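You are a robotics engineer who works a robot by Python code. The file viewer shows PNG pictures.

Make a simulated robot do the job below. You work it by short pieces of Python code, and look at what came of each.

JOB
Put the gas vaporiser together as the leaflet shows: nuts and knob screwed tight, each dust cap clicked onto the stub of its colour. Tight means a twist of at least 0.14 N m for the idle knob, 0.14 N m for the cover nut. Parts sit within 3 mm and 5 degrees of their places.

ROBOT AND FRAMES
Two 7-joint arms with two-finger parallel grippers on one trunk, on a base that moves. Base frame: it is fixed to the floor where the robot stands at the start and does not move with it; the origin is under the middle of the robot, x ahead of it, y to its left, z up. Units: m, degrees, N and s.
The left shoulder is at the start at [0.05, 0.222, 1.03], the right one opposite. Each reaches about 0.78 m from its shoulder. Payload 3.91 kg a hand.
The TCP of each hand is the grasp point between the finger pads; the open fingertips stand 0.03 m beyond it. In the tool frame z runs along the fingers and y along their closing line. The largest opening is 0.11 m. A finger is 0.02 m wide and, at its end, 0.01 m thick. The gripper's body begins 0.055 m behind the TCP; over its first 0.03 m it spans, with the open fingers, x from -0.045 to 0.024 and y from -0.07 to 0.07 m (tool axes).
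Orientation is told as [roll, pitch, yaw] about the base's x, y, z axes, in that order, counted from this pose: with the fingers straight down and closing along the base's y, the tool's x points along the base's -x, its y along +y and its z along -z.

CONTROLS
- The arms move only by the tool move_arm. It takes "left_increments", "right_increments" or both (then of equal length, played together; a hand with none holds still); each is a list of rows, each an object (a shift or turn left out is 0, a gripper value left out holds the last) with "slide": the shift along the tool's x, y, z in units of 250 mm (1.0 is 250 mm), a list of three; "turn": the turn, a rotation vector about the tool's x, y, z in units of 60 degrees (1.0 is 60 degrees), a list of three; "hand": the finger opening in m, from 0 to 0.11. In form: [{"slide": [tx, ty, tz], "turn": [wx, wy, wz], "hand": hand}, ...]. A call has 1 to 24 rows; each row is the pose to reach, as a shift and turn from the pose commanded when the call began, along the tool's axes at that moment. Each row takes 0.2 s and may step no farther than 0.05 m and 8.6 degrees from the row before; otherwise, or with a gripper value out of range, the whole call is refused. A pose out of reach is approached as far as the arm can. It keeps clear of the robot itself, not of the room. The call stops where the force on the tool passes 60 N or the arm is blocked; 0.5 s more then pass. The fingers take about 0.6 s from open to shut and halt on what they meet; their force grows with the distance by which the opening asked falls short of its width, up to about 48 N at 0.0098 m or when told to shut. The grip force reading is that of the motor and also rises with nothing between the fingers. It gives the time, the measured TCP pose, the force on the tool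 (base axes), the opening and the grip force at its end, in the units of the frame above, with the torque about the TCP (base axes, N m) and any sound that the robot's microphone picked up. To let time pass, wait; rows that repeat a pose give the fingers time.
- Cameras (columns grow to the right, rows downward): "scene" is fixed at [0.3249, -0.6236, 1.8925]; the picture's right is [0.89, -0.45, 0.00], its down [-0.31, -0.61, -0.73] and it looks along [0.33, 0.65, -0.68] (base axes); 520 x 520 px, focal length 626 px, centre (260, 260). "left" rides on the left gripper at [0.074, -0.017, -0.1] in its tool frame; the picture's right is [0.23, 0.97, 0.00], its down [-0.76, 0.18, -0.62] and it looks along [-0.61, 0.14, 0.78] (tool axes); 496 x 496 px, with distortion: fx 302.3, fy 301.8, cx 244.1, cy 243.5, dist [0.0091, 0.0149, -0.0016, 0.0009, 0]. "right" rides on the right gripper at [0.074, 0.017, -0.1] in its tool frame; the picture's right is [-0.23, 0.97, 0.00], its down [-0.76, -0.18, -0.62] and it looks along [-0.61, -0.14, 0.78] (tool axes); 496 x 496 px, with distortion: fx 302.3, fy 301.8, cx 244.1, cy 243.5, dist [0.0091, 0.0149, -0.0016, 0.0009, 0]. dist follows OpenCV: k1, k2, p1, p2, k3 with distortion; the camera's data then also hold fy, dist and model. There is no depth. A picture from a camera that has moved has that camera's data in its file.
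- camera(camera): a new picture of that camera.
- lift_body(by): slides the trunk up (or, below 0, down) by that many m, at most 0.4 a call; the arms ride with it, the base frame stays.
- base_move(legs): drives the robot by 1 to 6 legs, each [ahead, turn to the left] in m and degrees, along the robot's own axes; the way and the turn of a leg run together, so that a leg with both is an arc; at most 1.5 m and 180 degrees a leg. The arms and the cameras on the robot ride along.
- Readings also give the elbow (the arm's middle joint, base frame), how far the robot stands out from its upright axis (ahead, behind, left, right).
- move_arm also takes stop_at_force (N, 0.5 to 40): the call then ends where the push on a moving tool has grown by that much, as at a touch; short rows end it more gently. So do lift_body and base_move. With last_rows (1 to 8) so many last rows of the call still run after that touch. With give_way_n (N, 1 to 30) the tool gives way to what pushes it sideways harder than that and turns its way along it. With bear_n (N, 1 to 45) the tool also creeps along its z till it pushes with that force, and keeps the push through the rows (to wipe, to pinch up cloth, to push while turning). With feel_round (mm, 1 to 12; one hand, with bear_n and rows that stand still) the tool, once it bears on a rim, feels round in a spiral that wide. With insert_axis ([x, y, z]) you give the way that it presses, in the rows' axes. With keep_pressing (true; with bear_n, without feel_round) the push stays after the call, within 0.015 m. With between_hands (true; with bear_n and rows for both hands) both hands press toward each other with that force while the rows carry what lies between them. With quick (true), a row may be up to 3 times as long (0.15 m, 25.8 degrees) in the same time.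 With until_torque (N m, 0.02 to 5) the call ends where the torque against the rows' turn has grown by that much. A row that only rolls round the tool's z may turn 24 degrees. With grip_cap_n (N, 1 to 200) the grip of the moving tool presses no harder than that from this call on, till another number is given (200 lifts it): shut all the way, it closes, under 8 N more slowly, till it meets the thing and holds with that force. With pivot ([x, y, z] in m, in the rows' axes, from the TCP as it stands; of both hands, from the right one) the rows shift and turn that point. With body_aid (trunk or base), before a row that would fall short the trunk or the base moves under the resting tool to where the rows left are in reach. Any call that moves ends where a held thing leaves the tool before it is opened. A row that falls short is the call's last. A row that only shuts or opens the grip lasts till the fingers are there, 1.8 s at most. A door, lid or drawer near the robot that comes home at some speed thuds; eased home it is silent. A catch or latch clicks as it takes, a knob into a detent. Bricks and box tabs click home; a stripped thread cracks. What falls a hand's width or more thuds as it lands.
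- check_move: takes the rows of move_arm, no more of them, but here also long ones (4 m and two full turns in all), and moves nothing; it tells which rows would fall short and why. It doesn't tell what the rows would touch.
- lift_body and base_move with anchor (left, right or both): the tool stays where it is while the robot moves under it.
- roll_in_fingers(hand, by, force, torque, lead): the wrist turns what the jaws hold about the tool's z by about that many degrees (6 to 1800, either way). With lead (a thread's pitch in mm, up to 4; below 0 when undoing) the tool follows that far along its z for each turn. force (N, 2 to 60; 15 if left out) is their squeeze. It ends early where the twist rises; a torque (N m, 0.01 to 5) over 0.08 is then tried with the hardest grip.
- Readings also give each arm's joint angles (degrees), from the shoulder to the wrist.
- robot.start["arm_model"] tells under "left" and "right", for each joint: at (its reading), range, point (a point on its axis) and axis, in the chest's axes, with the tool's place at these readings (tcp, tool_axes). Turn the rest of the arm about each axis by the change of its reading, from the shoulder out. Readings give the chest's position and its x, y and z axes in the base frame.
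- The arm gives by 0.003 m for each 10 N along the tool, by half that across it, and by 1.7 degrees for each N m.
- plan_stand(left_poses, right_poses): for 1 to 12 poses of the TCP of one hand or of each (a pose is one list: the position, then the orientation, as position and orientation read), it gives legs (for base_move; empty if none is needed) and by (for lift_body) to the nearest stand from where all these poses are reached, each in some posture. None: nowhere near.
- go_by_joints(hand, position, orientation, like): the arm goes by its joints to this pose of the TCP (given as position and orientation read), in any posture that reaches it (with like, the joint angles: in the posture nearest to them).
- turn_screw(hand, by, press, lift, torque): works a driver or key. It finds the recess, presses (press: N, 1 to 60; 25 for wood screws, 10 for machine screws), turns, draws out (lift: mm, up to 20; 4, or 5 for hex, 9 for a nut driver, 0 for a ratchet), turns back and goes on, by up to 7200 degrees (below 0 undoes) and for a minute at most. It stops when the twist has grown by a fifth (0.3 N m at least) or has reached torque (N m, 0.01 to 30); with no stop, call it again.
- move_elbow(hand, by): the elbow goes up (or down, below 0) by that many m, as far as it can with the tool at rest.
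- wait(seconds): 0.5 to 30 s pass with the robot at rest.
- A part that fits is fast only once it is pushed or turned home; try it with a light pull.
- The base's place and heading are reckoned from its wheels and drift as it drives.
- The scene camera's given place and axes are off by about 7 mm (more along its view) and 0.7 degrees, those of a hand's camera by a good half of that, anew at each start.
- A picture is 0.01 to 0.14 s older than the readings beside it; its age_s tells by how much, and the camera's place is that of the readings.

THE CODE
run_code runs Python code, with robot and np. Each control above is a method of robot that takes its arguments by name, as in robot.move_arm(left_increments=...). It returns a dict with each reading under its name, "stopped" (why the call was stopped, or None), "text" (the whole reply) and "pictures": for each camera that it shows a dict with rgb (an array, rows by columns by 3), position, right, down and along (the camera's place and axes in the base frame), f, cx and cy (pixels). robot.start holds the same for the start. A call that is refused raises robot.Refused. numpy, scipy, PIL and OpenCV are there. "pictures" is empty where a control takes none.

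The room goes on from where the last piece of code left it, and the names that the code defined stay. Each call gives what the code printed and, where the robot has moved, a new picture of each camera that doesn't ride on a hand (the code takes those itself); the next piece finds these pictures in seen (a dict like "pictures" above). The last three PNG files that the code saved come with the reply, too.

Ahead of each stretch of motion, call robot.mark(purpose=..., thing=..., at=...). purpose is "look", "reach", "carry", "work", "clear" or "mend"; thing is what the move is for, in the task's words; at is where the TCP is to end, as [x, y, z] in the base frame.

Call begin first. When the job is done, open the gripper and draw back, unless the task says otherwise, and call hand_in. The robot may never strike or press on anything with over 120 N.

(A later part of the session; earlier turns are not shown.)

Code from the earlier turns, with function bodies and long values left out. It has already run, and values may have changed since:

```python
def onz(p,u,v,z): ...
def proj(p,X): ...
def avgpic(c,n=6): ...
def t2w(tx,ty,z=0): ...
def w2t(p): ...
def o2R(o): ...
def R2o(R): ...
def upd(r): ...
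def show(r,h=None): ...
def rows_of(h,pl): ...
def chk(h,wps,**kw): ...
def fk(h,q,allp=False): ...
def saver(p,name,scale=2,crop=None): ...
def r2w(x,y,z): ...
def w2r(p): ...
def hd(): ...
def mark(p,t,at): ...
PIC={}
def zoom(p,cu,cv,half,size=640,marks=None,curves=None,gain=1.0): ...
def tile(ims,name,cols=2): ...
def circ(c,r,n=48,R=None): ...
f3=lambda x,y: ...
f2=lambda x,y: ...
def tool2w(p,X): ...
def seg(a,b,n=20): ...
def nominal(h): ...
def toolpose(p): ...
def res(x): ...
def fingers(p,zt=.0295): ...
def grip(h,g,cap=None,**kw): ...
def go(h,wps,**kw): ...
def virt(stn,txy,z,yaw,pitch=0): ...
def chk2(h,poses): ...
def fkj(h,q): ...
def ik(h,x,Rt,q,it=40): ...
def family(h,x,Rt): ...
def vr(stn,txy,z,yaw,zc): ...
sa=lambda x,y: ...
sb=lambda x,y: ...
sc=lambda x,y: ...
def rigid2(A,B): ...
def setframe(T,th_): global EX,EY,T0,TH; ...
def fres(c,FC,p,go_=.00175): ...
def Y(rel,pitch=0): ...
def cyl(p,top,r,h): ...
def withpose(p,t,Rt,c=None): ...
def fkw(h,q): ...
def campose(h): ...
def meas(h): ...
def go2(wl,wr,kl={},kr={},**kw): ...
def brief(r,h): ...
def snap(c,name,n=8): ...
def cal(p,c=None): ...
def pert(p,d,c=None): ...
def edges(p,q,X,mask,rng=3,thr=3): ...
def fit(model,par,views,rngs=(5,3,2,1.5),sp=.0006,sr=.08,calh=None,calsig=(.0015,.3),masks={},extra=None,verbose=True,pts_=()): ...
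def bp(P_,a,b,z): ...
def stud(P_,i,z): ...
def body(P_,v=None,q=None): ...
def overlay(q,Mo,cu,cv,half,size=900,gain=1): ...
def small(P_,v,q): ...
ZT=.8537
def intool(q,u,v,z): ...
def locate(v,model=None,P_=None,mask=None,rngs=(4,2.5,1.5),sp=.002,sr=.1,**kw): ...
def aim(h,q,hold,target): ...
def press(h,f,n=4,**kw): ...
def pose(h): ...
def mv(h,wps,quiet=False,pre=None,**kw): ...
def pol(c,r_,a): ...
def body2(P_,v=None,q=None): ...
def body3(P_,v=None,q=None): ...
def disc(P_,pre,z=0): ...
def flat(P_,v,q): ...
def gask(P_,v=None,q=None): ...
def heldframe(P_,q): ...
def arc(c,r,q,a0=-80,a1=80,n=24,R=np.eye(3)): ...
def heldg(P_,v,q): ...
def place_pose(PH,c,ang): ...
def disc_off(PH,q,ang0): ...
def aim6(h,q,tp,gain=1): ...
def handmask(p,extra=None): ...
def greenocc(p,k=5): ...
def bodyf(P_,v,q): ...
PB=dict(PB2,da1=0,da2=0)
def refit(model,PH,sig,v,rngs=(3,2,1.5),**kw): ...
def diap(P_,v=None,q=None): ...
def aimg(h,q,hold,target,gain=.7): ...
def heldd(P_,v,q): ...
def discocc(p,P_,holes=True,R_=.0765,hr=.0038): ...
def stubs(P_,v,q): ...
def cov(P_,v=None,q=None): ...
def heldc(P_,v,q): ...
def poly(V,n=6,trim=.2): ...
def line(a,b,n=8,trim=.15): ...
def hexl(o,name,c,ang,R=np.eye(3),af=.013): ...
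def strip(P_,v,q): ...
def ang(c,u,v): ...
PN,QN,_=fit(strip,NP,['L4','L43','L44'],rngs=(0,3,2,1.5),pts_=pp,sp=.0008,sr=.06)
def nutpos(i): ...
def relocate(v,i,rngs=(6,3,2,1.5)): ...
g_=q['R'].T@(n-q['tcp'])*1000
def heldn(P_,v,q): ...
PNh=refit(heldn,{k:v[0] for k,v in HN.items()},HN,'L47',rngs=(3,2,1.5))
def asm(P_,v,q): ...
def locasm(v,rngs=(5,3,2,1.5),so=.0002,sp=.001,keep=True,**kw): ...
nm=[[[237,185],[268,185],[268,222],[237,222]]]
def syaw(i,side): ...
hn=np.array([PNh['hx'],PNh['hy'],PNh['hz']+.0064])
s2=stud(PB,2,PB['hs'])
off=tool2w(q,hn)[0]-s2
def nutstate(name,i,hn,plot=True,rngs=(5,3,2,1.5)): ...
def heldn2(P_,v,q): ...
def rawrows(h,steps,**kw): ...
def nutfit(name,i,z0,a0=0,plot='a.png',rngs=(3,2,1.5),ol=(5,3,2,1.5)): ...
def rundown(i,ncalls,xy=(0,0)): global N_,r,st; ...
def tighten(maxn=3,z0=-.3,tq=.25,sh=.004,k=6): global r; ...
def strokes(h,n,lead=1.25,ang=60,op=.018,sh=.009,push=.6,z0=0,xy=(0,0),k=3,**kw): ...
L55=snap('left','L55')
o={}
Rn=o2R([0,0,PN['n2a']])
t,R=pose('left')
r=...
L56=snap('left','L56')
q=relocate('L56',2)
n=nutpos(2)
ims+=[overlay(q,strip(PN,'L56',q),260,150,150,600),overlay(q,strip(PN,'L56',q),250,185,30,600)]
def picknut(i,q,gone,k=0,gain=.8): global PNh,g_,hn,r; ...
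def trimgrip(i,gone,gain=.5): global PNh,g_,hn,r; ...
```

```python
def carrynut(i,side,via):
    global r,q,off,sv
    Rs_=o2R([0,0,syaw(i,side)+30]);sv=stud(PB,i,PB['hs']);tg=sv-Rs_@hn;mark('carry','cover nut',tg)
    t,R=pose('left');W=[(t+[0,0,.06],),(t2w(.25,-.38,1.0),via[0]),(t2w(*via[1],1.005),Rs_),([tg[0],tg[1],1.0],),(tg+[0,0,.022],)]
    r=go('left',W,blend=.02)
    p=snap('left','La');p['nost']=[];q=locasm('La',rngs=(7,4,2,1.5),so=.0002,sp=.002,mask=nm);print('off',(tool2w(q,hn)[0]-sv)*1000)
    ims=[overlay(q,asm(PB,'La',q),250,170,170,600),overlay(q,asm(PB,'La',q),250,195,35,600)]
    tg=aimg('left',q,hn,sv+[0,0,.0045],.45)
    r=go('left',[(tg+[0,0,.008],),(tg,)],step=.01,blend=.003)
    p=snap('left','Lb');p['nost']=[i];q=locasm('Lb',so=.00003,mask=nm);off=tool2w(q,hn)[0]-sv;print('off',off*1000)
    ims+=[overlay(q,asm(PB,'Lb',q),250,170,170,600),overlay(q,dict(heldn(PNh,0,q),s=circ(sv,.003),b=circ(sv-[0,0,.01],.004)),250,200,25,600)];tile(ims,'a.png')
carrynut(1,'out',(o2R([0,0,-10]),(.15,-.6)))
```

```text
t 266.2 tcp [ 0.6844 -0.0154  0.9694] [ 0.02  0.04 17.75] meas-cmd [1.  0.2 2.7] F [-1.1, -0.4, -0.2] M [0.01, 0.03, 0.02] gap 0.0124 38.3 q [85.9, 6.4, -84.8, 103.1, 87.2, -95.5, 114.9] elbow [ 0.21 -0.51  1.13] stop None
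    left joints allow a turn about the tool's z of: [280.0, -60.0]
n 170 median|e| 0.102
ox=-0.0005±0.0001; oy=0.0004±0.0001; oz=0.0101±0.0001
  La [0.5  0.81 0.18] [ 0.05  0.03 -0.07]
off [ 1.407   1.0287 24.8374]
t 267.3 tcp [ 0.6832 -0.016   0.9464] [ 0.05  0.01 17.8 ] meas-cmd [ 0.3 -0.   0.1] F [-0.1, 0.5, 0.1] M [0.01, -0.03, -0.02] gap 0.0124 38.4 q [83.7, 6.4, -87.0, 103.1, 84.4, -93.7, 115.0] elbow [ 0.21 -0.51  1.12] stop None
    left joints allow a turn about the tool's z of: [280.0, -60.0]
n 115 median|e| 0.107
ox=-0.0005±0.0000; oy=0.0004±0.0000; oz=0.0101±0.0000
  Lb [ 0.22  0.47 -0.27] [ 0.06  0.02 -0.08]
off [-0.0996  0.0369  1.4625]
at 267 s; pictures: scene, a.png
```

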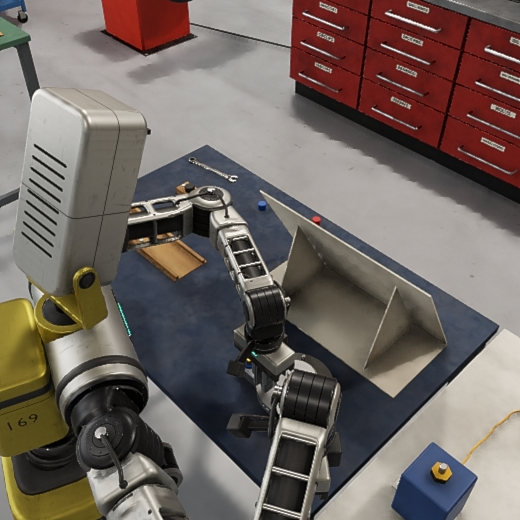

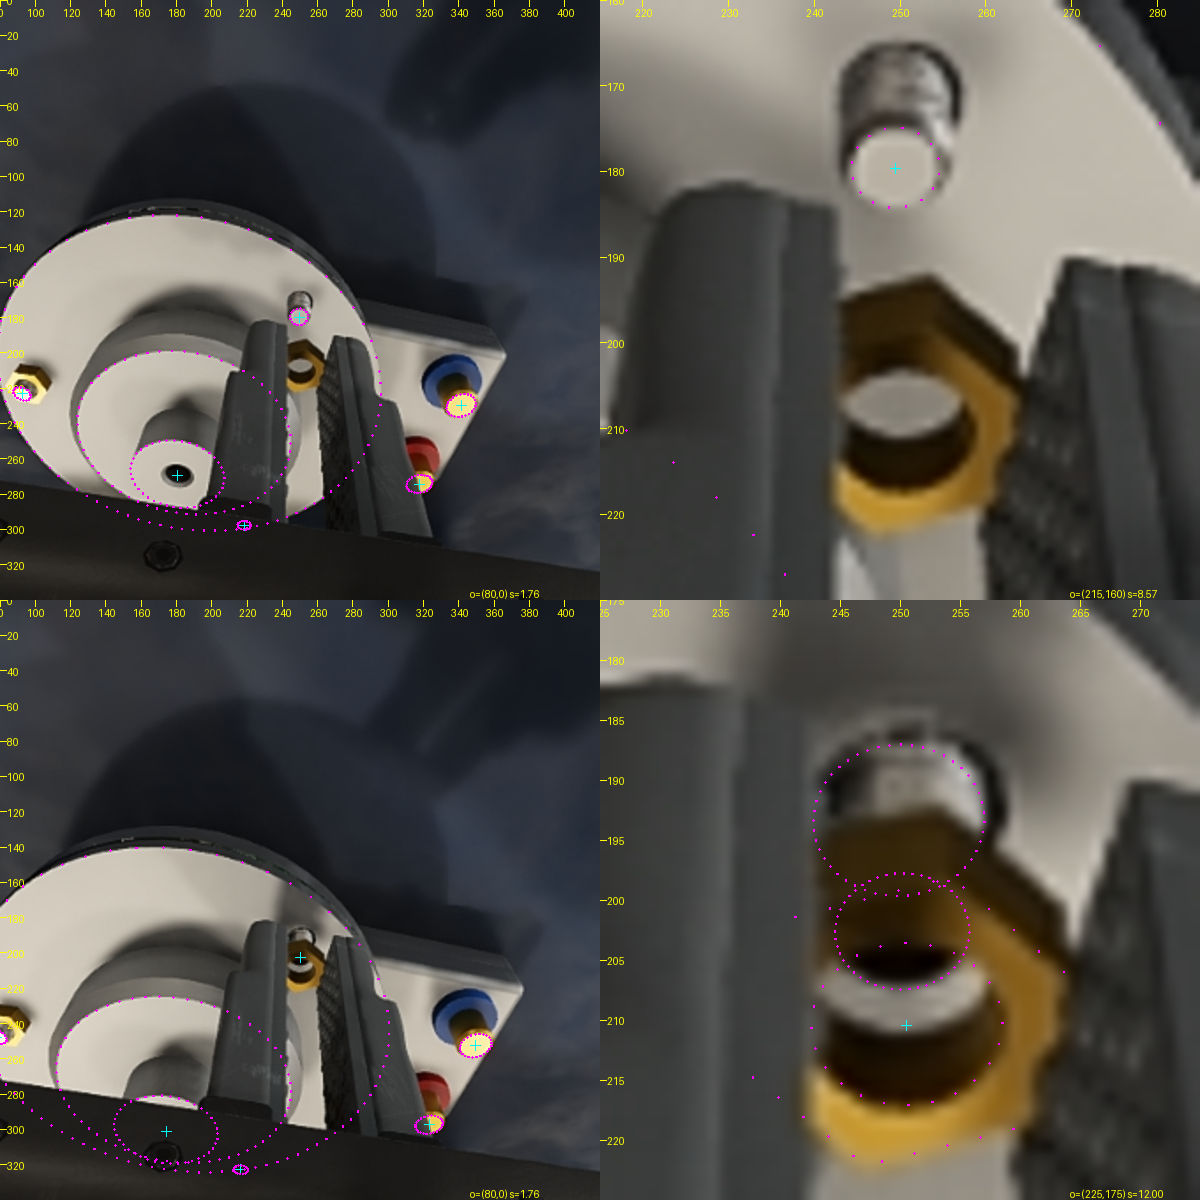

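```python
t,R=pose('left')
r=go('left',[(t-[0,0,.011],)],step=.0012,blend=0,stop_at_force=4)
q=nutstate('Lc',1,hn)
overlay(q,dict(heldn(PNh,0,q),s=circ(sv,.003)),250,205,25,600,1.3).save('a.png')
```

```text
t 269.2 tcp [ 0.683  -0.0166  0.9397] [-0.01  0.   17.82]  F [0.2, 0.2, 0.4] M [0.0, -0.01, -0.03] gap 0.0124 38.0 q [83.0, 6.4, -87.6, 103.1, 83.6, -93.1, 115.0] elbow [ 0.21 -0.51  1.12] stop stopped in row 7 (left hand): the force on the tool changed by as much as was asked; the commanded pose now lies on the row's line, as far along as the tool got
    left joints allow a turn about the tool's z of: [280.0, -60.0]
    stopped in row 7 (left hand): the force on the tool changed by as much as was asked; the commanded pose now lies on the row's line, as far along as the tool got
held point - stud top [-0.27 -0.13 -4.62] stud top in tool [-2.16 -0.04 25.76]
at 269 s; pictures: scene, a.png
```

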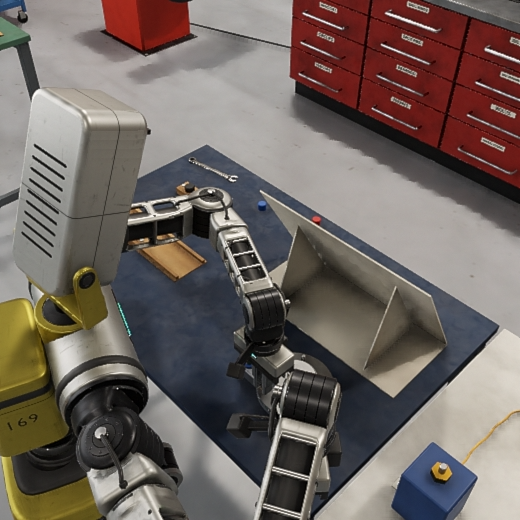

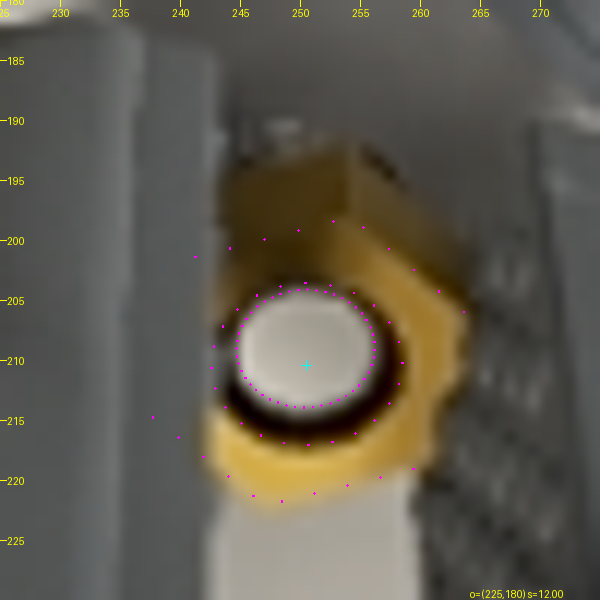

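```python
def firststroke(px):
    S=[(.6,0,None)]
    for a in (15,30,45,60):
        S.append((.6+a/150,a,None,(px*(1-np.cos(np.radians(a))),-px*np.sin(np.radians(a)))))
    return rawrows('left',S,until_torque=.15)
mark('work','cover nut',pose('left')[0]-[0,0,.004])
r=firststroke(-1.6)
N_,st=nutfit('Ln',1,.0015,plot=None)
if not r['stopped']:
    r=strokes('left',3,z0=-1.2,xy=(-1.2,0),until_torque=.15);N_,st=nutfit('Ln',1,.0008)
```

```text
t 270.6 tcp [ 0.6835 -0.0139  0.9396] [  0.11  -0.07 -42.38] meas-cmd [0.1 1.2 0.9] F [0.2, 4.0, 3.0] M [0.07, -0.01, 0.03] gap 0.0124 37.6 q [84.0, 6.8, -88.5, 103.4, 84.2, -92.2, 54.8] elbow [ 0.21 -0.51  1.12] stop None
    left joints allow a turn about the tool's z of: [220.0, -120.0]
stud top in tool [-2.19 -0.12 25.59] fit xy -2.38 0.06 nut top above stud top 1.69 nut top tool z 23.90 angle 4.6
Traceback (most recent call last):
  File "code96", line 11, in <module>
    r=strokes('left',3,z0=-1.2,xy=(-1.2,0),until_torque=.15);N_,st=nutfit('Ln',1,.0008)
  File "code89", line 16, in strokes
    return rawrows(h,S,**kw)
  File "code85", line 10, in rawrows
    r=upd(robot.move_arm(**{h+'_increments':rows},**kw))
          ~~~~~~~~~~~~~~^^^^^^^^^^^^^^^^^^^^^^^^^^^^^^^
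Refused: row 2 steps farther than a row can; nothing moved
at 271 s; pictures: scene
```

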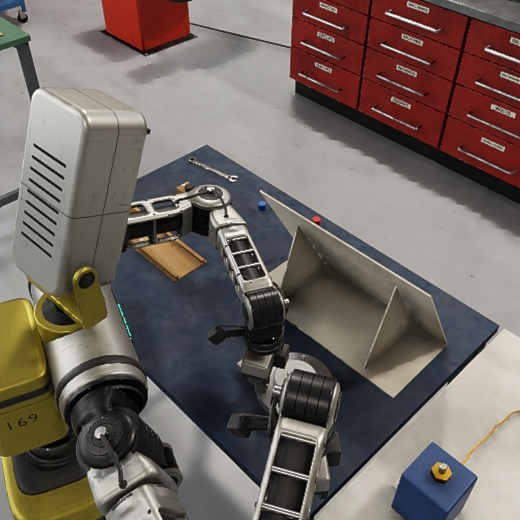

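```python
def strokes(h,n,lead=1.25,ang=60,op=.018,sh=.009,push=.6,z0=0,xy=(0,0),k=3,**kw):
    S=[];z=0;kb=int(np.ceil(ang/23));xy=np.array(xy,float)
    for j in range(n):
        S.append((z,0,op,xy*(j>0)));za=z
        if j==0: z+=z0
        for i in range(1,kb+1): S.append((za+(z-push-za)*i/kb,-ang*i/kb,None,xy*(i/kb if j==0 else 1)))
        S.append((z-push,-ang,sh,xy))
        for i in range(1,k+1): S.append((z+lead*ang/360*i/k,-ang+ang*i/k,None,xy))
        z+=lead*ang/360
    return rawrows(h,S,**kw)
r=strokes('left',3,z0=-1.5,xy=(-1.0,.4),until_torque=.15);N_,st=nutfit('Ln',1,.0008)
if not r['stopped']: rundown(1,2)
```

```text
t 278.9 tcp [ 0.6849 -0.0151  0.9411] [ -0.16   0.12 -42.33] meas-cmd [0.6 0.4 1.6] F [0.7, -0.3, 0.8] M [0.05, 0.0, -0.03] gap 0.0121 17.7 q [83.7, 6.8, -87.9, 103.1, 84.4, -92.6, 54.5] elbow [ 0.21 -0.51  1.12] stop None
    left joints allow a turn about the tool's z of: [220.0, -120.0]
stud top in tool [-0.55 -0.08 26.54] fit xy -0.56 -0.01 nut top above stud top 0.65 nut top tool z 25.89 angle 0.2
t 285.9 tcp [ 0.6849 -0.0147  0.9399] [  0.01   0.08 -42.2 ] meas-cmd [0.6 0.8 1.3] F [1.0, -0.4, -0.2] M [0.01, -0.01, 0.0] gap 0.0121 17.4 q [84.0, 6.8, -88.5, 103.0, 84.4, -92.2, 54.7] elbow [ 0.21 -0.51  1.12] stop None
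    left joints allow a turn about the tool's z of: [220.0, -120.0]
stud top in tool [-0.29 -0.14 25.48] fit xy -0.24 -0.07 nut top above stud top 0.08 nut top tool z 25.40 angle 0.6
t 293.6 tcp [ 0.6856 -0.0147  0.9395] [ -0.07  -0.14 -42.42] meas-cmd [1.2 0.7 1.6] F [-0.1, 0.0, 2.6] M [0.03, 0.0, 0.05] gap 0.0121 17.7 q [84.0, 6.8, -88.5, 103.1, 84.3, -92.0, 54.5] elbow [ 0.21 -0.51  1.12] stop None
    left joints allow a turn about the tool's z of: [220.0, -120.0]
stud top in tool [ 0.17 -0.07 24.94] fit xy 0.2 -0.06 nut top above stud top -0.78 nut top tool z 25.72 angle 1.8
at 294 s; pictures: scene, a.png
```

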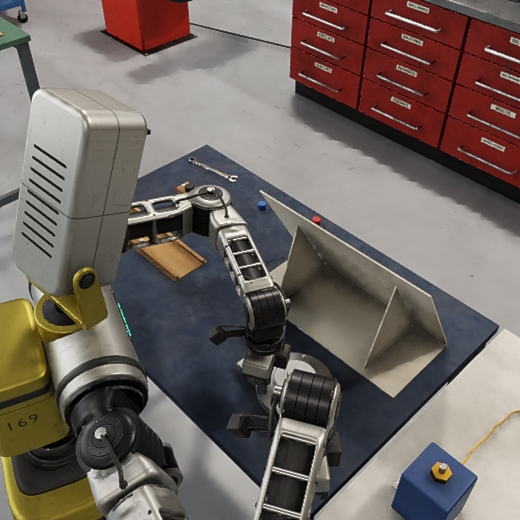

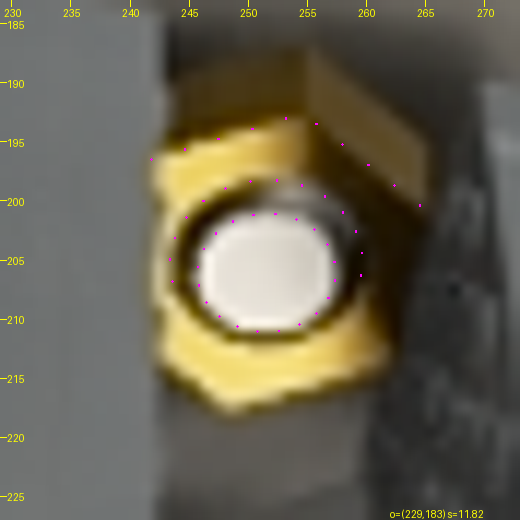

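```python
rundown(1,4)
if not r['stopped']: tighten(4,z0=0,tq=.27)
N_,st=nutfit('Ln',1,-.0035)
```

```text
t 300.9 tcp [ 0.6846 -0.015   0.9381] [  0.13   0.12 -42.25] meas-cmd [0.2 0.5 1.1] F [1.4, 2.8, -0.4] M [0.02, -0.03, 0.0] gap 0.0121 17.7 q [83.5, 6.6, -88.4, 102.9, 83.9, -92.5, 54.7] elbow [ 0.21 -0.51  1.12] stop None
    left joints allow a turn about the tool's z of: [220.0, -120.0]
stud top in tool [-0.08 -0.14 24.09] fit xy -0.03 -0.12 nut top above stud top -1.30 nut top tool z 25.39 angle 0.6
t 308.3 tcp [ 0.6849 -0.0147  0.938 ] [ -0.16   0.07 -42.25] meas-cmd [0.6 0.8 1.7] F [-0.2, -0.9, 3.7] M [0.02, 0.03, 0.01] gap 0.0121 17.3 q [83.7, 6.8, -88.6, 102.9, 84.2, -91.9, 54.5] elbow [ 0.21 -0.51  1.12] stop None
    left joints allow a turn about the tool's z of: [220.0, -120.0]
stud top in tool [ 0.27 -0.12 23.6 ] fit xy 0.41 -0.09 nut top above stud top -1.78 nut top tool z 25.38 angle 1.4
t 316.0 tcp [ 0.6845 -0.0146  0.937 ] [  0.02   0.39 -42.23] meas-cmd [0.1 0.8 1.4] F [-1.8, 1.3, 0.8] M [0.02, 0.05, -0.01] gap 0.0121 17.7 q [83.8, 6.7, -88.9, 102.8, 84.3, -92.0, 54.6] elbow [ 0.21 -0.51  1.12] stop None
    left joints allow a turn about the tool's z of: [220.0, -120.0]
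stud top in tool [-0.92 -0.15 22.23] fit xy -0.9 -0.14 nut top above stud top -2.54 nut top tool z 24.77 angle 3.6
t 323.4 tcp [ 0.6843 -0.0146  0.9364] [  0.21   0.22 -42.42] meas-cmd [-0.1  0.9  1.1] F [-0.4, 2.7, 1.3] M [0.05, 0.01, 0.03] gap 0.0121 18.3 q [83.7, 6.6, -88.8, 102.9, 84.0, -92.2, 54.6] elbow [ 0.21 -0.51  1.12] stop None
    left joints allow a turn about the tool's z of: [220.0, -120.0]
stud top in tool [-0.22 -0.25 22.3 ] fit xy -0.05 -0.2 nut top above stud top -3.13 nut top tool z 25.42 angle 0.8
t 326.9 tcp [ 0.6844 -0.0145  0.937 ] [ -0.08   0.03 -42.15] meas-cmd [0.1 1.  1.6] F [-0.7, 0.3, 0.1] M [-0.02, -0.03, -0.04] gap 0.012 37.6 q [84.3, 6.9, -89.3, 103.2, 84.5, -91.2, 54.8] elbow [ 0.21 -0.51  1.12] stop None
    left joints allow a turn about the tool's z of: [220.0, -120.0]
t 330.3 tcp [ 0.6846 -0.0142  0.936 ] [ -0.06   0.04 -42.13] meas-cmd [0.3 1.3 0.7] F [-0.3, -0.7, -1.1] M [-0.05, 0.09, 0.1] gap 0.012 37.8 q [84.2, 6.9, -89.4, 103.1, 84.4, -91.2, 54.8] elbow [ 0.21 -0.51  1.12] stop None
    left joints allow a turn about the tool's z of: [220.0, -120.0]
t 334.6 tcp [ 0.6859 -0.015   0.9366] [  0.23  -0.1  -42.27] meas-cmd [1.5 0.4 1.3] F [1.3, 3.3, -0.2] M [0.06, 0.0, 0.0] gap 0.0138 45.5 q [84.5, 6.6, -89.6, 102.8, 84.4, -91.1, 54.7] elbow [ 0.21 -0.51  1.12] stop None
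    left joints allow a turn about the tool's z of: [220.0, -120.0]
t 337.6 tcp [ 0.6849 -0.0145  0.9362] [  0.02   0.07 -14.46]  F [1.0, 0.9, 0.2] M [-0.01, 0.0, 0.22] gap 0.0123 35.4 q [82.9, 6.7, -88.2, 102.9, 83.4, -92.6, 82.3] elbow [ 0.21 -0.5   1.12] stop stopped in row 10 (left hand): the torque grew by the amount asked; the commanded pose is now the measured one
    left joints allow a turn about the tool's z of: [250.0, -90.0]
    stopped in row 10 (left hand): the torque grew by the amount asked; the commanded pose is now the measured one
stud top in tool [ 0.53 -0.23 21.94] fit xy 0.56 -0.11 nut top above stud top -3.76 nut top tool z 25.70 angle 4.8
at 338 s; pictures: scene, a.png
```

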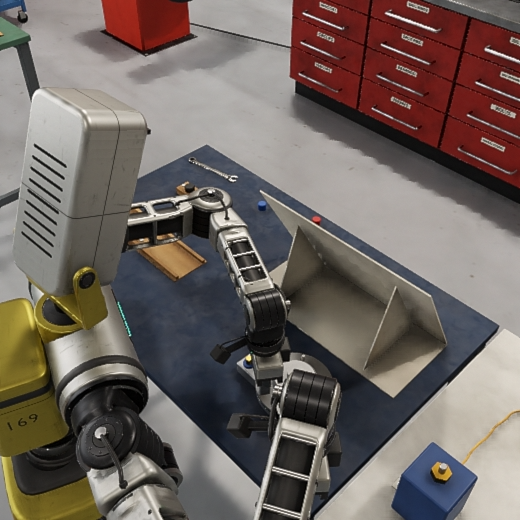

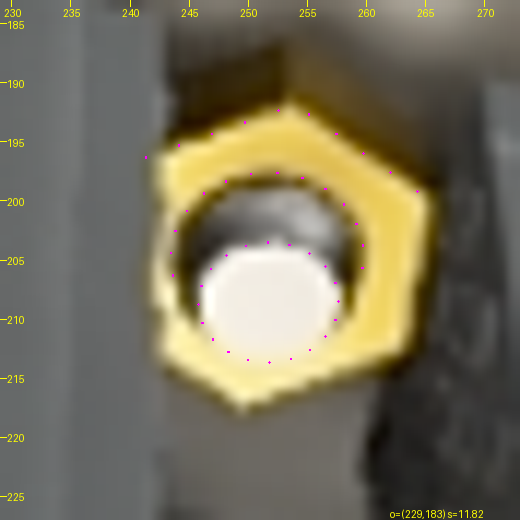

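```python
t,R=pose('left');mark('clear','cover nut',t+[0,0,.04])
r=go('left',[(t+[0,0,.04],)],pre=[([0,0,0],.02)],step=.02)
p=snap('left','L57');p['nost']=[];q=locasm('L57',so=.0002)
o={};hexl(o,'t',stud(PB,1,.010+.0064),-10);hexl(o,'b',stud(PB,1,.010),-10);o['s']=circ(sv,.003)
ims=[overlay(q,o,*proj(q,sv)[0],22,600,1.3)]
n=nutpos(1);Rn=o2R([0,0,PN['n1a']-60+1.5]);mark('reach','cover nut',n+[0,0,.0245])
t,R=pose('left');b=np.array([.002,0,0])
r=go('left',[(t2w(.11,-.73,1.005),None,.024),(t2w(.17,-.6,1.005),o2R([0,0,-40])),(t2w(.25,-.38,1.0),o2R([0,0,-70])),(n+b+[0,0,.08],Rn),(n+b+[0,0,.04],)],blend=.02)
p=snap('left','L58');p['gone']=[2,3];q=relocate('L58',1);n=nutpos(1);print('nut in tool',q['R'].T@(n-q['tcp'])*1000,R2o(q['R']),'world',(n-q['tcp'])*1000)
ims+=[overlay(q,strip(PN,'L58',q),260,150,150,600)];tile(ims,'a.png')
```

```text
t 339.2 tcp [ 0.6836 -0.014   0.976 ] [ -0.01   0.07 -14.92] meas-cmd [-1.3  0.5 -0.2] F [0.0, -0.5, -0.1] M [0.02, 0.03, -0.02] gap 0.0203 0.0 q [86.3, 6.5, -84.0, 103.3, 87.8, -96.3, 82.4] elbow [ 0.21 -0.51  1.14] stop None
    left joints allow a turn about the tool's z of: [250.0, -90.0]
n 176 median|e| 0.099
ox=-0.0006±0.0001; oy=0.0004±0.0001; oz=0.0101±0.0001
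  L57 [ 1.08 -0.5  -0.22] [ 0.   -0.01  0.02]
t 343.6 tcp [0.8011 0.6371 0.9187] [ -0.21   0.15 -97.51] meas-cmd [ 4.4 -1.   0.6] F [-0.6, 0.2, 0.2] M [0.01, 0.02, -0.01] gap 0.0242 0.0 q [75.7, 67.7, -76.0, 49.6, 85.2, -87.2, -115.3] elbow [ 0.14 -0.21  1.13] stop None
    left joints allow a turn about the tool's z of: [50.0, -280.0]
n 143 median|e| 0.122
n1x=0.7947±0.0001; n1y=0.6381±0.0001; n1a=-42.0274±1.8243
  L58 [-1.01 -1.26 -0.01] [0.   0.01 0.03]
nut in tool [ 1.3848 -5.4553 40.6266] [ -0.2221   0.1557 -97.4804] world [ -5.3703   2.2131 -40.6012]
at 344 s; pictures: scene, a.png
```

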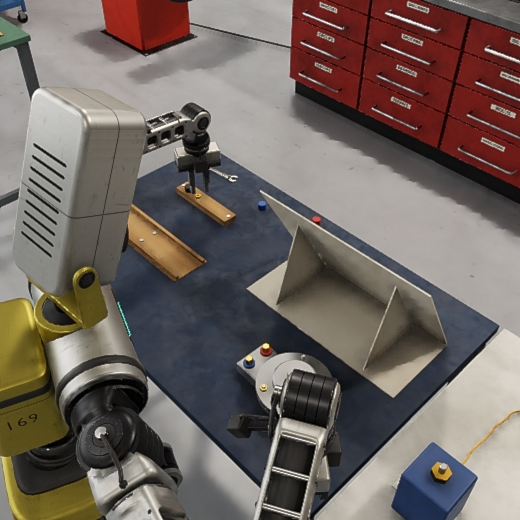

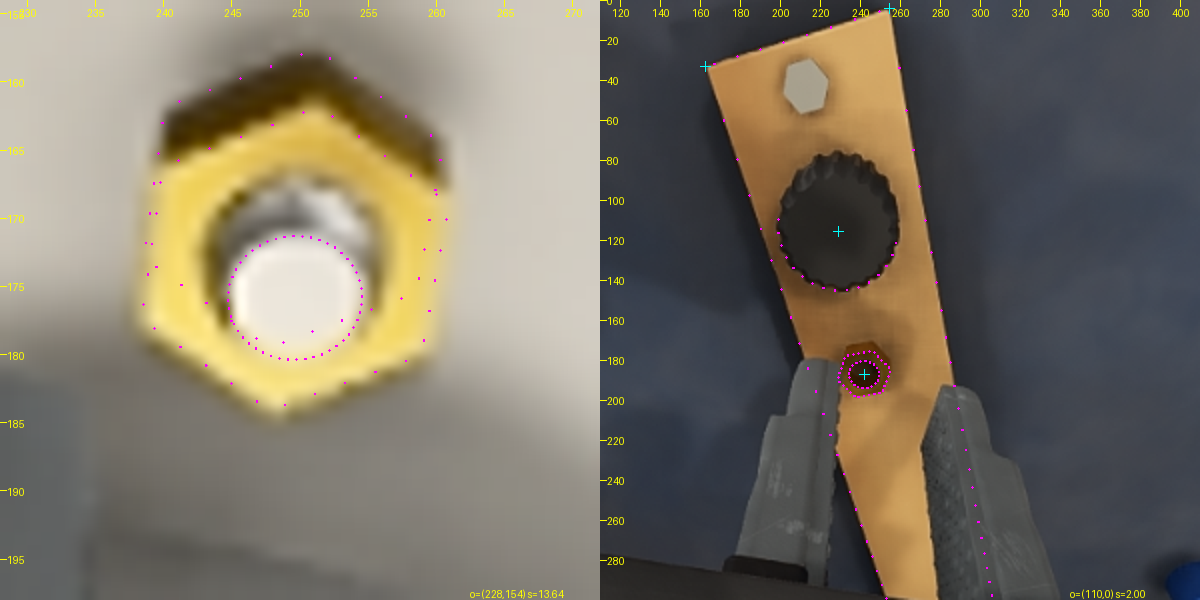

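```python
PN['n1a']=-40
picknut(1,q,[2,3],k=-1,gain=.58)
```

```text
t 345.2 tcp [0.7981 0.6377 0.9033] [  -0.31    0.2  -100.12] meas-cmd [ 4.3 -1.8  1.6] F [-0.4, -0.4, 0.2] M [0.02, -0.02, 0.01] gap 0.0242 0.1 q [73.4, 68.0, -76.0, 49.7, 85.9, -85.0, -118.1] elbow [ 0.14 -0.21  1.12] stop None
    left joints allow a turn about the tool's z of: [50.0, -290.0]
n 146 median|e| 0.12
n1x=0.7948±0.0001; n1y=0.6381±0.0001; n1a=-42.1088±1.4551
  Lp [-1.19 -0.86 -0.03] [-0.01  0.   -0.01]
nut in tool [ 0.7494 -2.1456 25.1762]
at 345 s; pictures: scene, a.png
```

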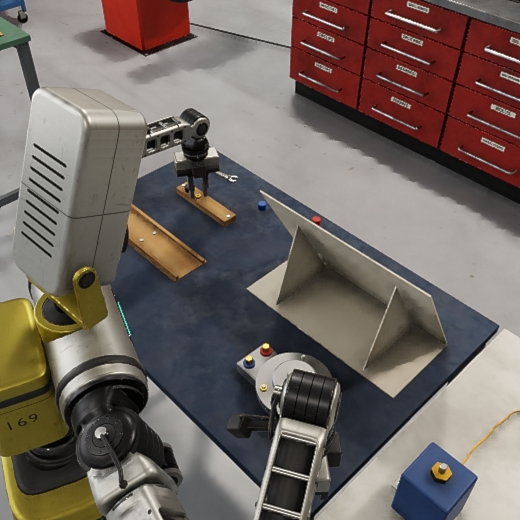

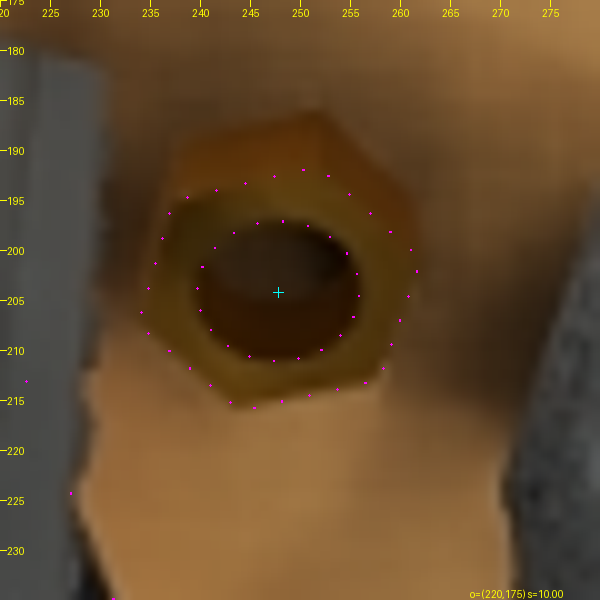

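```python
r=grip('left',0.004)
p=snap('left','Lq');p['gam']=.6;HN=dict(hx=(g_[0]/1000,.002),hy=(-.0001,.0003),hz=(g_[2]/1000,.00001),ta=(0,.001),tb=(0,.001),ha=(0,2))
PNh=refit(heldn,{k:v[0] for k,v in HN.items()},HN,'Lq',rngs=(3,2,1.5));hn=np.array([PNh['hx'],PNh['hy'],PNh['hz']+.0064])
overlay(p,heldn(PNh,0,p),250,205,30,600,1.4).save('b.png')
if .0115<r['left_finger_gap']<.013: carrynut(0,'out',(o2R([0,0,-101]),(.17,-.6)))
```

```text
t 346.0 tcp [0.7977 0.6378 0.9032] [  -0.25    0.26 -100.73] meas-cmd [ 3.9 -1.7  1.5] F [-0.5, 0.2, -0.1] M [0.0, 0.01, 0.02] gap 0.0121 38.2 q [73.3, 68.0, -76.0, 49.8, 85.9, -85.0, -118.6] elbow [ 0.14 -0.21  1.12] stop None
    left_mean force: [0.0, 0.01, 0.31]
    left joints allow a turn about the tool's z of: [50.0, -290.0]
n 35 median|e| 0.128
hx=0.0006±0.0001; hy=-0.0001±0.0001; hz=0.0252±0.0000; ta=0.0000±0.0010; tb=0.0000±0.0010; ha=-0.1259±1.7462
  Lq [ 0.  0. -0.] [-0. -0.  0.]
t 350.6 tcp [0.7881 0.0145 0.967 ] [   0.1     0.06 -102.57] meas-cmd [ 0.3 -2.4 -0.9] F [0.7, -0.5, -0.1] M [0.02, -0.02, 0.0] gap 0.0121 37.9 q [85.7, 9.6, -82.9, 85.4, 85.1, -96.0, -26.4] elbow [ 0.22 -0.49  1.13] stop None
    left joints allow a turn about the tool's z of: [140.0, -200.0]
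n 193 median|e| 0.116
ox=-0.0006±0.0001; oy=0.0004±0.0001; oz=0.0101±0.0001
  La [ 0.53  0.21 -0.12] [-0.   -0.03  0.01]
off [ 0.9538 -2.1847 20.957 ]
t 351.7 tcp [0.7861 0.017  0.9507] [   0.04    0.07 -102.61] meas-cmd [-1.2 -0.9 -0.7] F [0.1, 1.0, -0.6] M [0.0, -0.02, -0.02] gap 0.0121 37.8 q [84.0, 10.3, -83.9, 86.3, 83.7, -94.6, -26.3] elbow [ 0.22 -0.49  1.12] stop None
    left joints allow a turn about the tool's z of: [140.0, -200.0]
n 142 median|e| 0.121
ox=-0.0005±0.0000; oy=0.0004±0.0000; oz=0.0101±0.0000
  Lb [ 0.95  0.08 -0.18] [ 0.01 -0.02 -0.01]
off [-0.639   0.1883  4.6353]
at 352 s; pictures: scene, b.png, a.png
```

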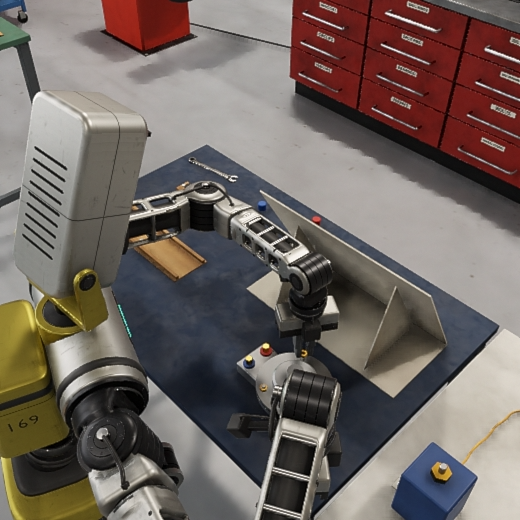

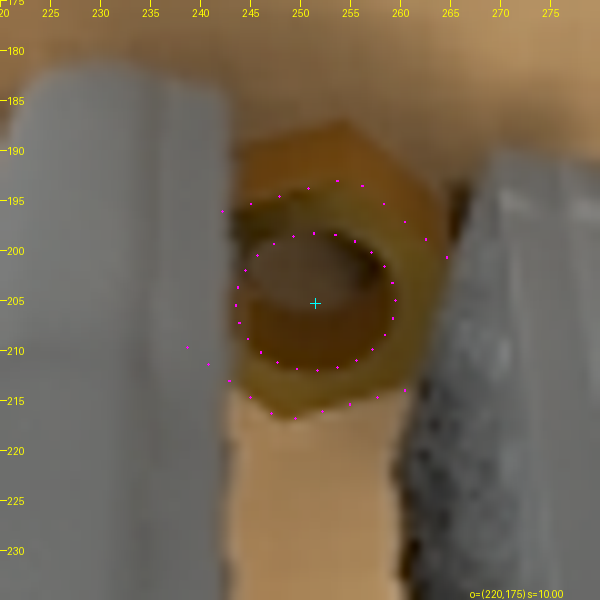

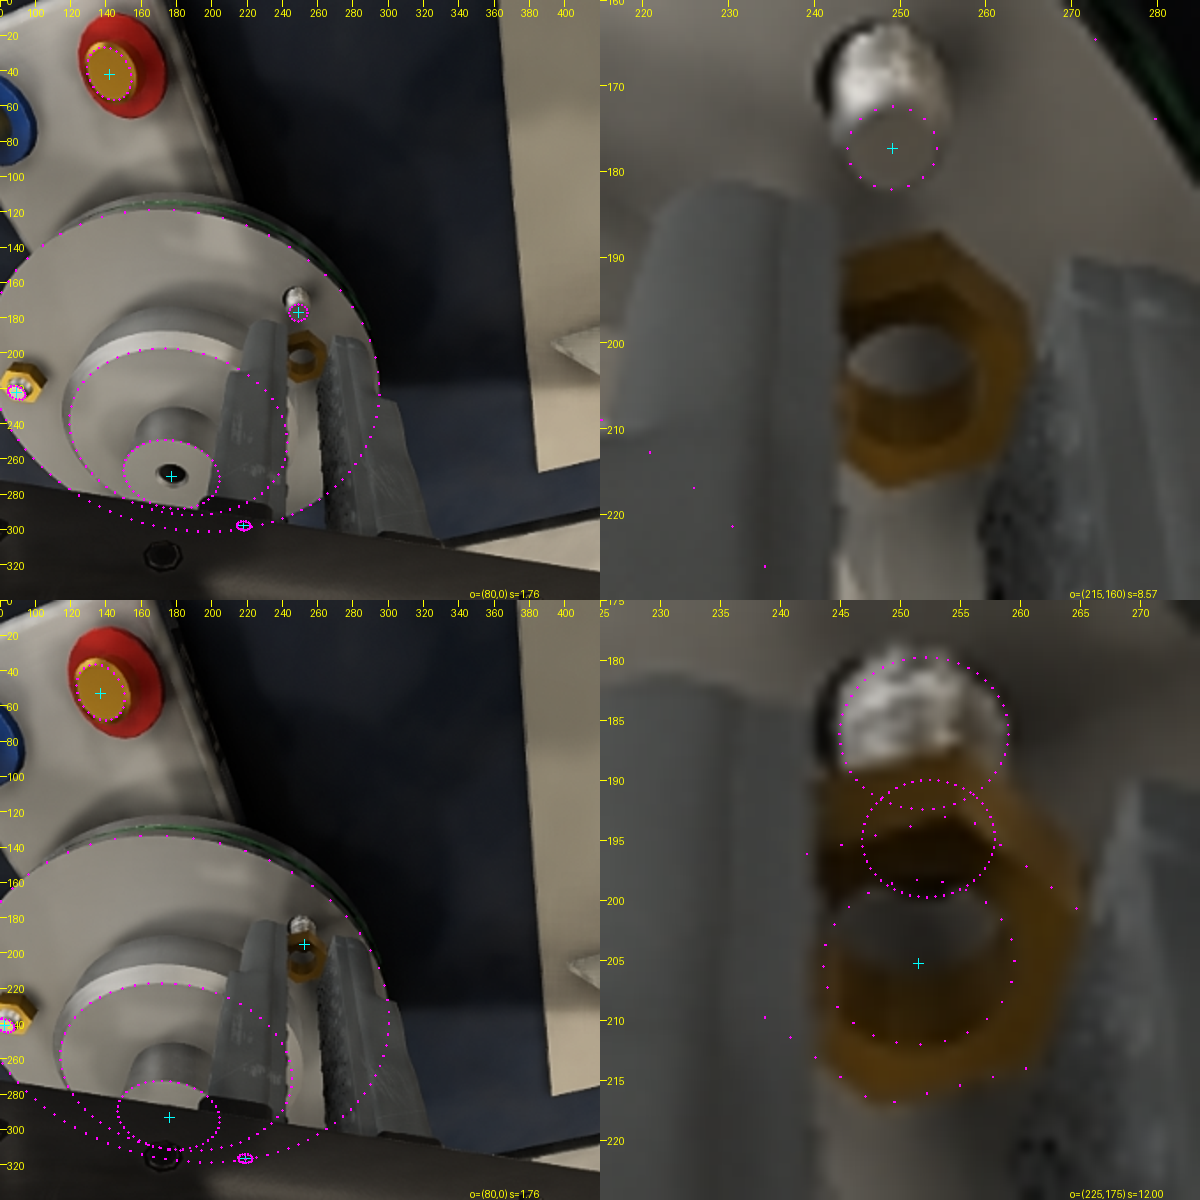

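```python
print('support foot',w2t(onz(PIC['La'],382,197,ZT+.003)))
t,R=pose('left');tg=t+np.r_[-.6*off[:2],-.0012]
r=go('left',[(tg,),(tg-[0,0,.013],)],step=.0012,blend=0,stop_at_force=4)
q=nutstate('Lc',0,hn);dep=(tool2w(q,hn)[0]-sv)[2]
overlay(q,dict(heldn(PNh,0,q),s=circ(sv,.003)),250,205,25,600,1.3).save('b.png')
if dep<-.004:
    mark('work','cover nut',pose('left')[0]-[0,0,.005])
    r=firststroke(.7);N_,st=nutfit('Ln',0,.0015)
```

```text
support foot [ 0.2954 -0.8583  0.8567]
t 354.2 tcp [0.7872 0.0173 0.941 ] [  -0.36    0.22 -102.67]  F [-2.1, 0.2, -0.2] M [0.03, 0.06, -0.02] gap 0.0121 38.0 q [83.3, 9.9, -85.2, 85.3, 83.3, -93.4, -26.9] elbow [ 0.22 -0.49  1.12] stop stopped in row 10 (left hand): the force on the tool changed by as much as was asked; the commanded pose now lies on the row's line, as far along as the tool got
    left joints allow a turn about the tool's z of: [140.0, -200.0]
    stopped in row 10 (left hand): the force on the tool changed by as much as was asked; the commanded pose now lies on the row's line, as far along as the tool got
held point - stud top [-0.15 -0.08 -4.23] stud top in tool [ 0.68 -0.02 27.34]
t 355.6 tcp [0.7874 0.0173 0.9408] [  -0.17   -0.08 -162.89] meas-cmd [ 0.7 -0.5  0.8] F [0.0, 0.4, 0.2] M [-0.01, 0.03, -0.02] gap 0.0121 37.8 q [84.6, 10.2, -87.1, 85.7, 84.6, -91.7, -86.8] elbow [ 0.22 -0.49  1.12] stop None
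    left joints allow a turn about the tool's z of: [80.0, -260.0]
stud top in tool [ 0.8  -0.08 27.  ] fit xy 0.56 -0.08 nut top above stud top 1.45 nut top tool z 25.56 angle 12.2
at 356 s; pictures: scene, b.png, a.png
```

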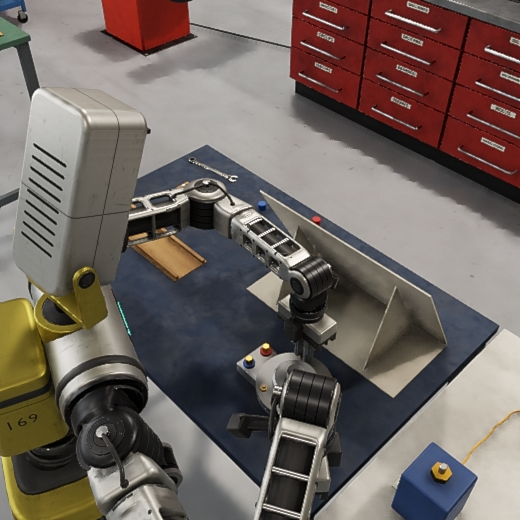

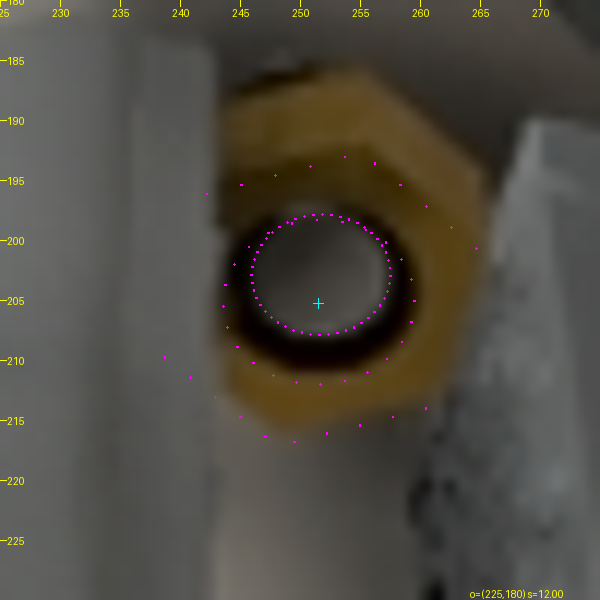

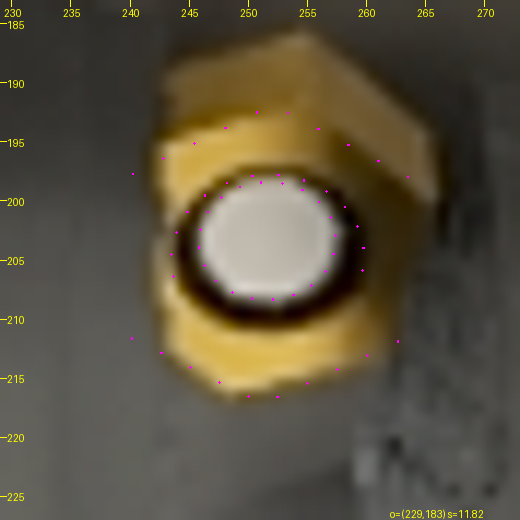

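```python
rundown(0,3,(.5,0))
```

```text
t 363.0 tcp [0.7878 0.017  0.9399] [  -0.13   -0.09 -162.91] meas-cmd [ 0.7 -0.9  0.7] F [0.2, -0.9, 1.1] M [0.0, 0.01, 0.01] gap 0.0124 17.0 q [84.3, 10.2, -86.7, 85.5, 84.3, -92.0, -87.0] elbow [ 0.22 -0.49  1.12] stop None
    left joints allow a turn about the tool's z of: [80.0, -260.0]
stud top in tool [ 0.17 -0.22 26.48] fit xy -0.01 -0.14 nut top above stud top 0.57 nut top tool z 25.90 angle 4.5
t 370.7 tcp [0.7873 0.0179 0.939 ] [  -0.1    -0.18 -162.93] meas-cmd [ 0.2 -0.   0.7] F [-0.1, -0.9, 0.0] M [-0.03, 0.02, -0.01] gap 0.0124 18.1 q [84.0, 10.3, -86.5, 85.6, 84.1, -92.0, -87.1] elbow [ 0.22 -0.49  1.12] stop None
    left joints allow a turn about the tool's z of: [80.0, -260.0]
stud top in tool [ 0.48 -0.16 24.92] fit xy 0.36 -0.1 nut top above stud top 0.07 nut top tool z 24.85 angle 2.2
t 378.5 tcp [0.7867 0.0173 0.9398] [  -0.18   -0.07 -162.96] meas-cmd [-0.4 -0.6  1.8] F [0.3, -0.4, 0.1] M [0.01, -0.02, 0.02] gap 0.0124 17.7 q [84.3, 10.2, -87.0, 85.6, 84.3, -91.7, -87.0] elbow [ 0.22 -0.49  1.12] stop None
    left joints allow a turn about the tool's z of: [80.0, -260.0]
stud top in tool [ 0.6  -0.21 25.13] fit xy 0.58 -0.11 nut top above stud top -0.54 nut top tool z 25.67 angle 7.7
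at 379 s; pictures: scene, a.png
```

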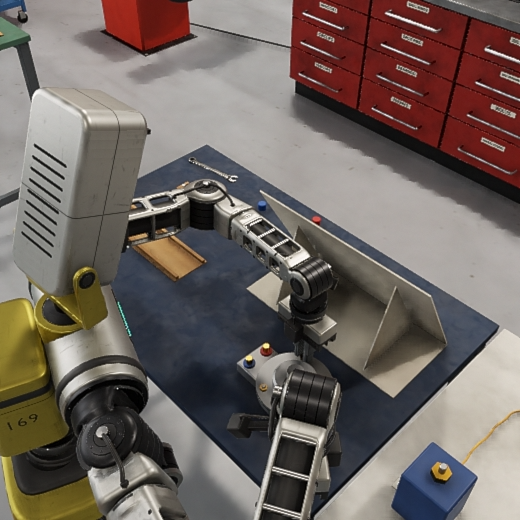

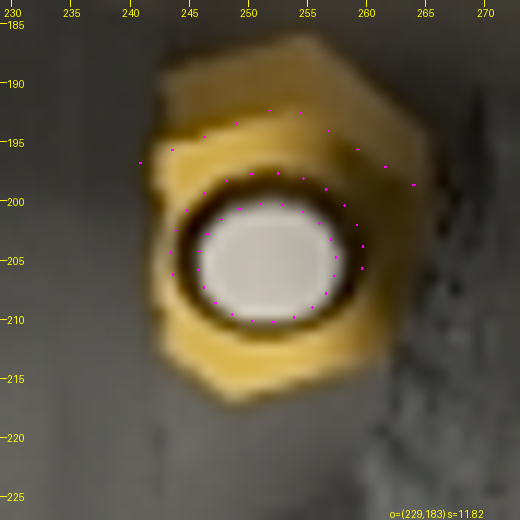

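```python
rundown(0,4)
if not r['stopped']: tighten(4,z0=0,tq=.22,sh=0.0)
N_,st=nutfit('Ln',0,-.0035)
```

```text
t 386.4 tcp [0.7867 0.0174 0.9392] [  -0.22    0.23 -162.8 ] meas-cmd [-0.4 -0.5  2.2] F [1.7, 1.9, 0.1] M [0.07, -0.03, 0.02] gap 0.0124 17.2 q [84.3, 10.1, -87.0, 85.7, 84.0, -91.8, -86.6] elbow [ 0.22 -0.49  1.12] stop None
    left joints allow a turn about the tool's z of: [80.0, -260.0]
stud top in tool [ 0.52 -0.16 24.66] fit xy 0.47 -0.08 nut top above stud top -1.28 nut top tool z 25.94 angle 1.8
t 393.6 tcp [0.7876 0.0177 0.937 ] [  -0.18   -0.14 -163.02] meas-cmd [ 0.5 -0.3  0.9] F [-0.4, -2.0, -0.5] M [-0.06, 0.05, 0.02] gap 0.0124 17.1 q [83.7, 10.3, -86.7, 85.5, 83.8, -91.8, -87.2] elbow [ 0.22 -0.49  1.12] stop None
    left joints allow a turn about the tool's z of: [80.0, -260.0]
stud top in tool [ 0.51 -0.26 22.65] fit xy 0.46 -0.06 nut top above stud top -1.80 nut top tool z 24.45 angle 3.4
t 401.3 tcp [0.7871 0.0173 0.9376] [  -0.21   -0.2  -163.14] meas-cmd [-0.  -0.6  1.8] F [-3.4, 0.1, 3.1] M [-0.01, 0.09, 0.01] gap 0.0124 16.9 q [84.5, 10.1, -87.6, 85.3, 84.8, -91.2, -87.3] elbow [ 0.22 -0.49  1.12] stop None
    left joints allow a turn about the tool's z of: [80.0, -260.0]
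stud top in tool [ 1.01 -0.48 23.28] fit xy 1.01 -0.09 nut top above stud top -2.70 nut top tool z 25.98 angle 3.9
t 408.3 tcp [0.7877 0.0173 0.9364] [  -0.13   -0.09 -163.03] meas-cmd [ 0.6 -0.6  1.5] F [2.1, -1.6, 0.5] M [0.01, -0.09, 0.02] gap 0.0124 17.2 q [83.7, 10.2, -86.9, 85.5, 83.8, -91.6, -87.2] elbow [ 0.22 -0.49  1.12] stop None
    left joints allow a turn about the tool's z of: [80.0, -260.0]
stud top in tool [ 0.16 -0.4  22.29] fit xy 0.11 -0.11 nut top above stud top -3.06 nut top tool z 25.35 angle 2.7
t 411.8 tcp [0.7879 0.0181 0.9363] [  -0.11    0.08 -163.14] meas-cmd [0.8 0.2 1.4] F [1.3, 0.5, 3.0] M [-0.03, 0.05, 0.05] gap 0.0118 48.0 q [83.7, 10.3, -86.9, 85.5, 83.6, -91.6, -87.3] elbow [ 0.22 -0.49  1.12] stop None
    left joints allow a turn about the tool's z of: [80.0, -260.0]
t 415.1 tcp [0.7872 0.0168 0.9367] [  -0.23   -0.04 -162.89] meas-cmd [ 0.1 -1.1  1.8] F [-2.5, 1.6, 0.3] M [0.0, 0.06, 0.09] gap 0.0118 48.4 q [84.5, 10.2, -87.5, 85.5, 84.6, -91.4, -86.9] elbow [ 0.22 -0.49  1.12] stop None
    left joints allow a turn about the tool's z of: [80.0, -260.0]
t 418.1 tcp [0.7872 0.0174 0.9368] [  -0.28   -0.12 -124.69]  F [0.3, 0.7, -0.1] M [0.04, 0.0, -0.14] gap 0.0118 48.3 q [84.0, 10.2, -86.8, 85.4, 84.2, -91.7, -48.9] elbow [ 0.22 -0.49  1.12] stop stopped in row 9 (left hand): the torque grew by the amount asked; the commanded pose is now the measured one
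    left joints allow a turn about the tool's z of: [120.0, -230.0]
    stopped in row 9 (left hand): the torque grew by the amount asked; the commanded pose is now the measured one
stud top in tool [ 0.84 -0.26 22.77] fit xy 0.67 -0.01 nut top above stud top -3.09 nut top tool z 25.86 angle 5.1
at 418 s; pictures: scene, a.png
```

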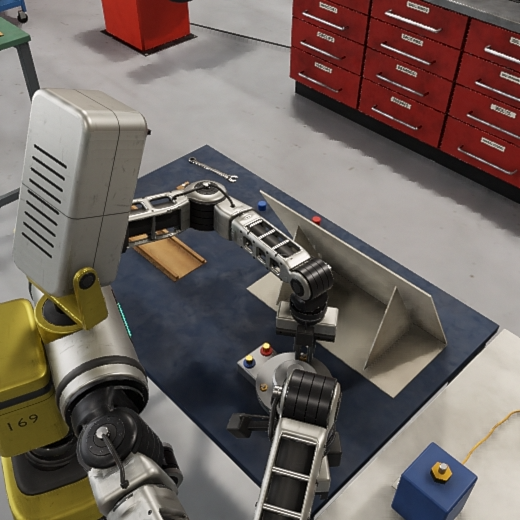

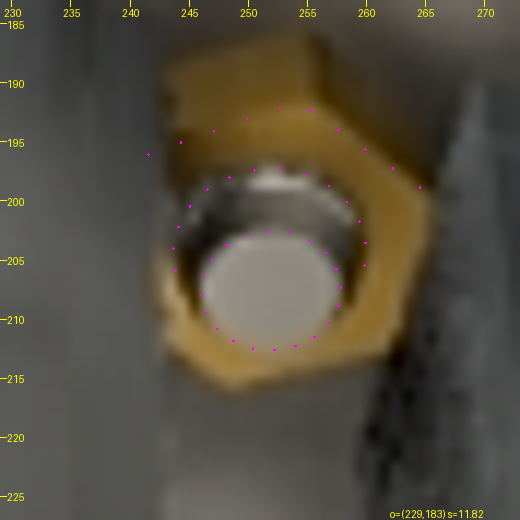

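```python
for j in range(4):
    r=rawrows('left',[(0,2,None),(0,4,None),(0,6,None)] if j==0 else [(0,2,None),(0,4,None)])
    if r['left_moment'][2]>.22: break
```

```text
t 418.9 tcp [0.7872 0.0171 0.9359] [  -0.31   -0.1  -129.52] meas-cmd [ 0.1 -0.3 -0.8] F [-0.2, -0.2, 1.8] M [0.01, 0.01, 0.31] gap 0.0124 48.0 q [83.9, 10.2, -86.9, 85.3, 84.1, -91.7, -53.8] elbow [ 0.22 -0.49  1.12] stop None
    left joints allow a turn about the tool's z of: [110.0, -230.0]
at 419 s; pictures: scene
```

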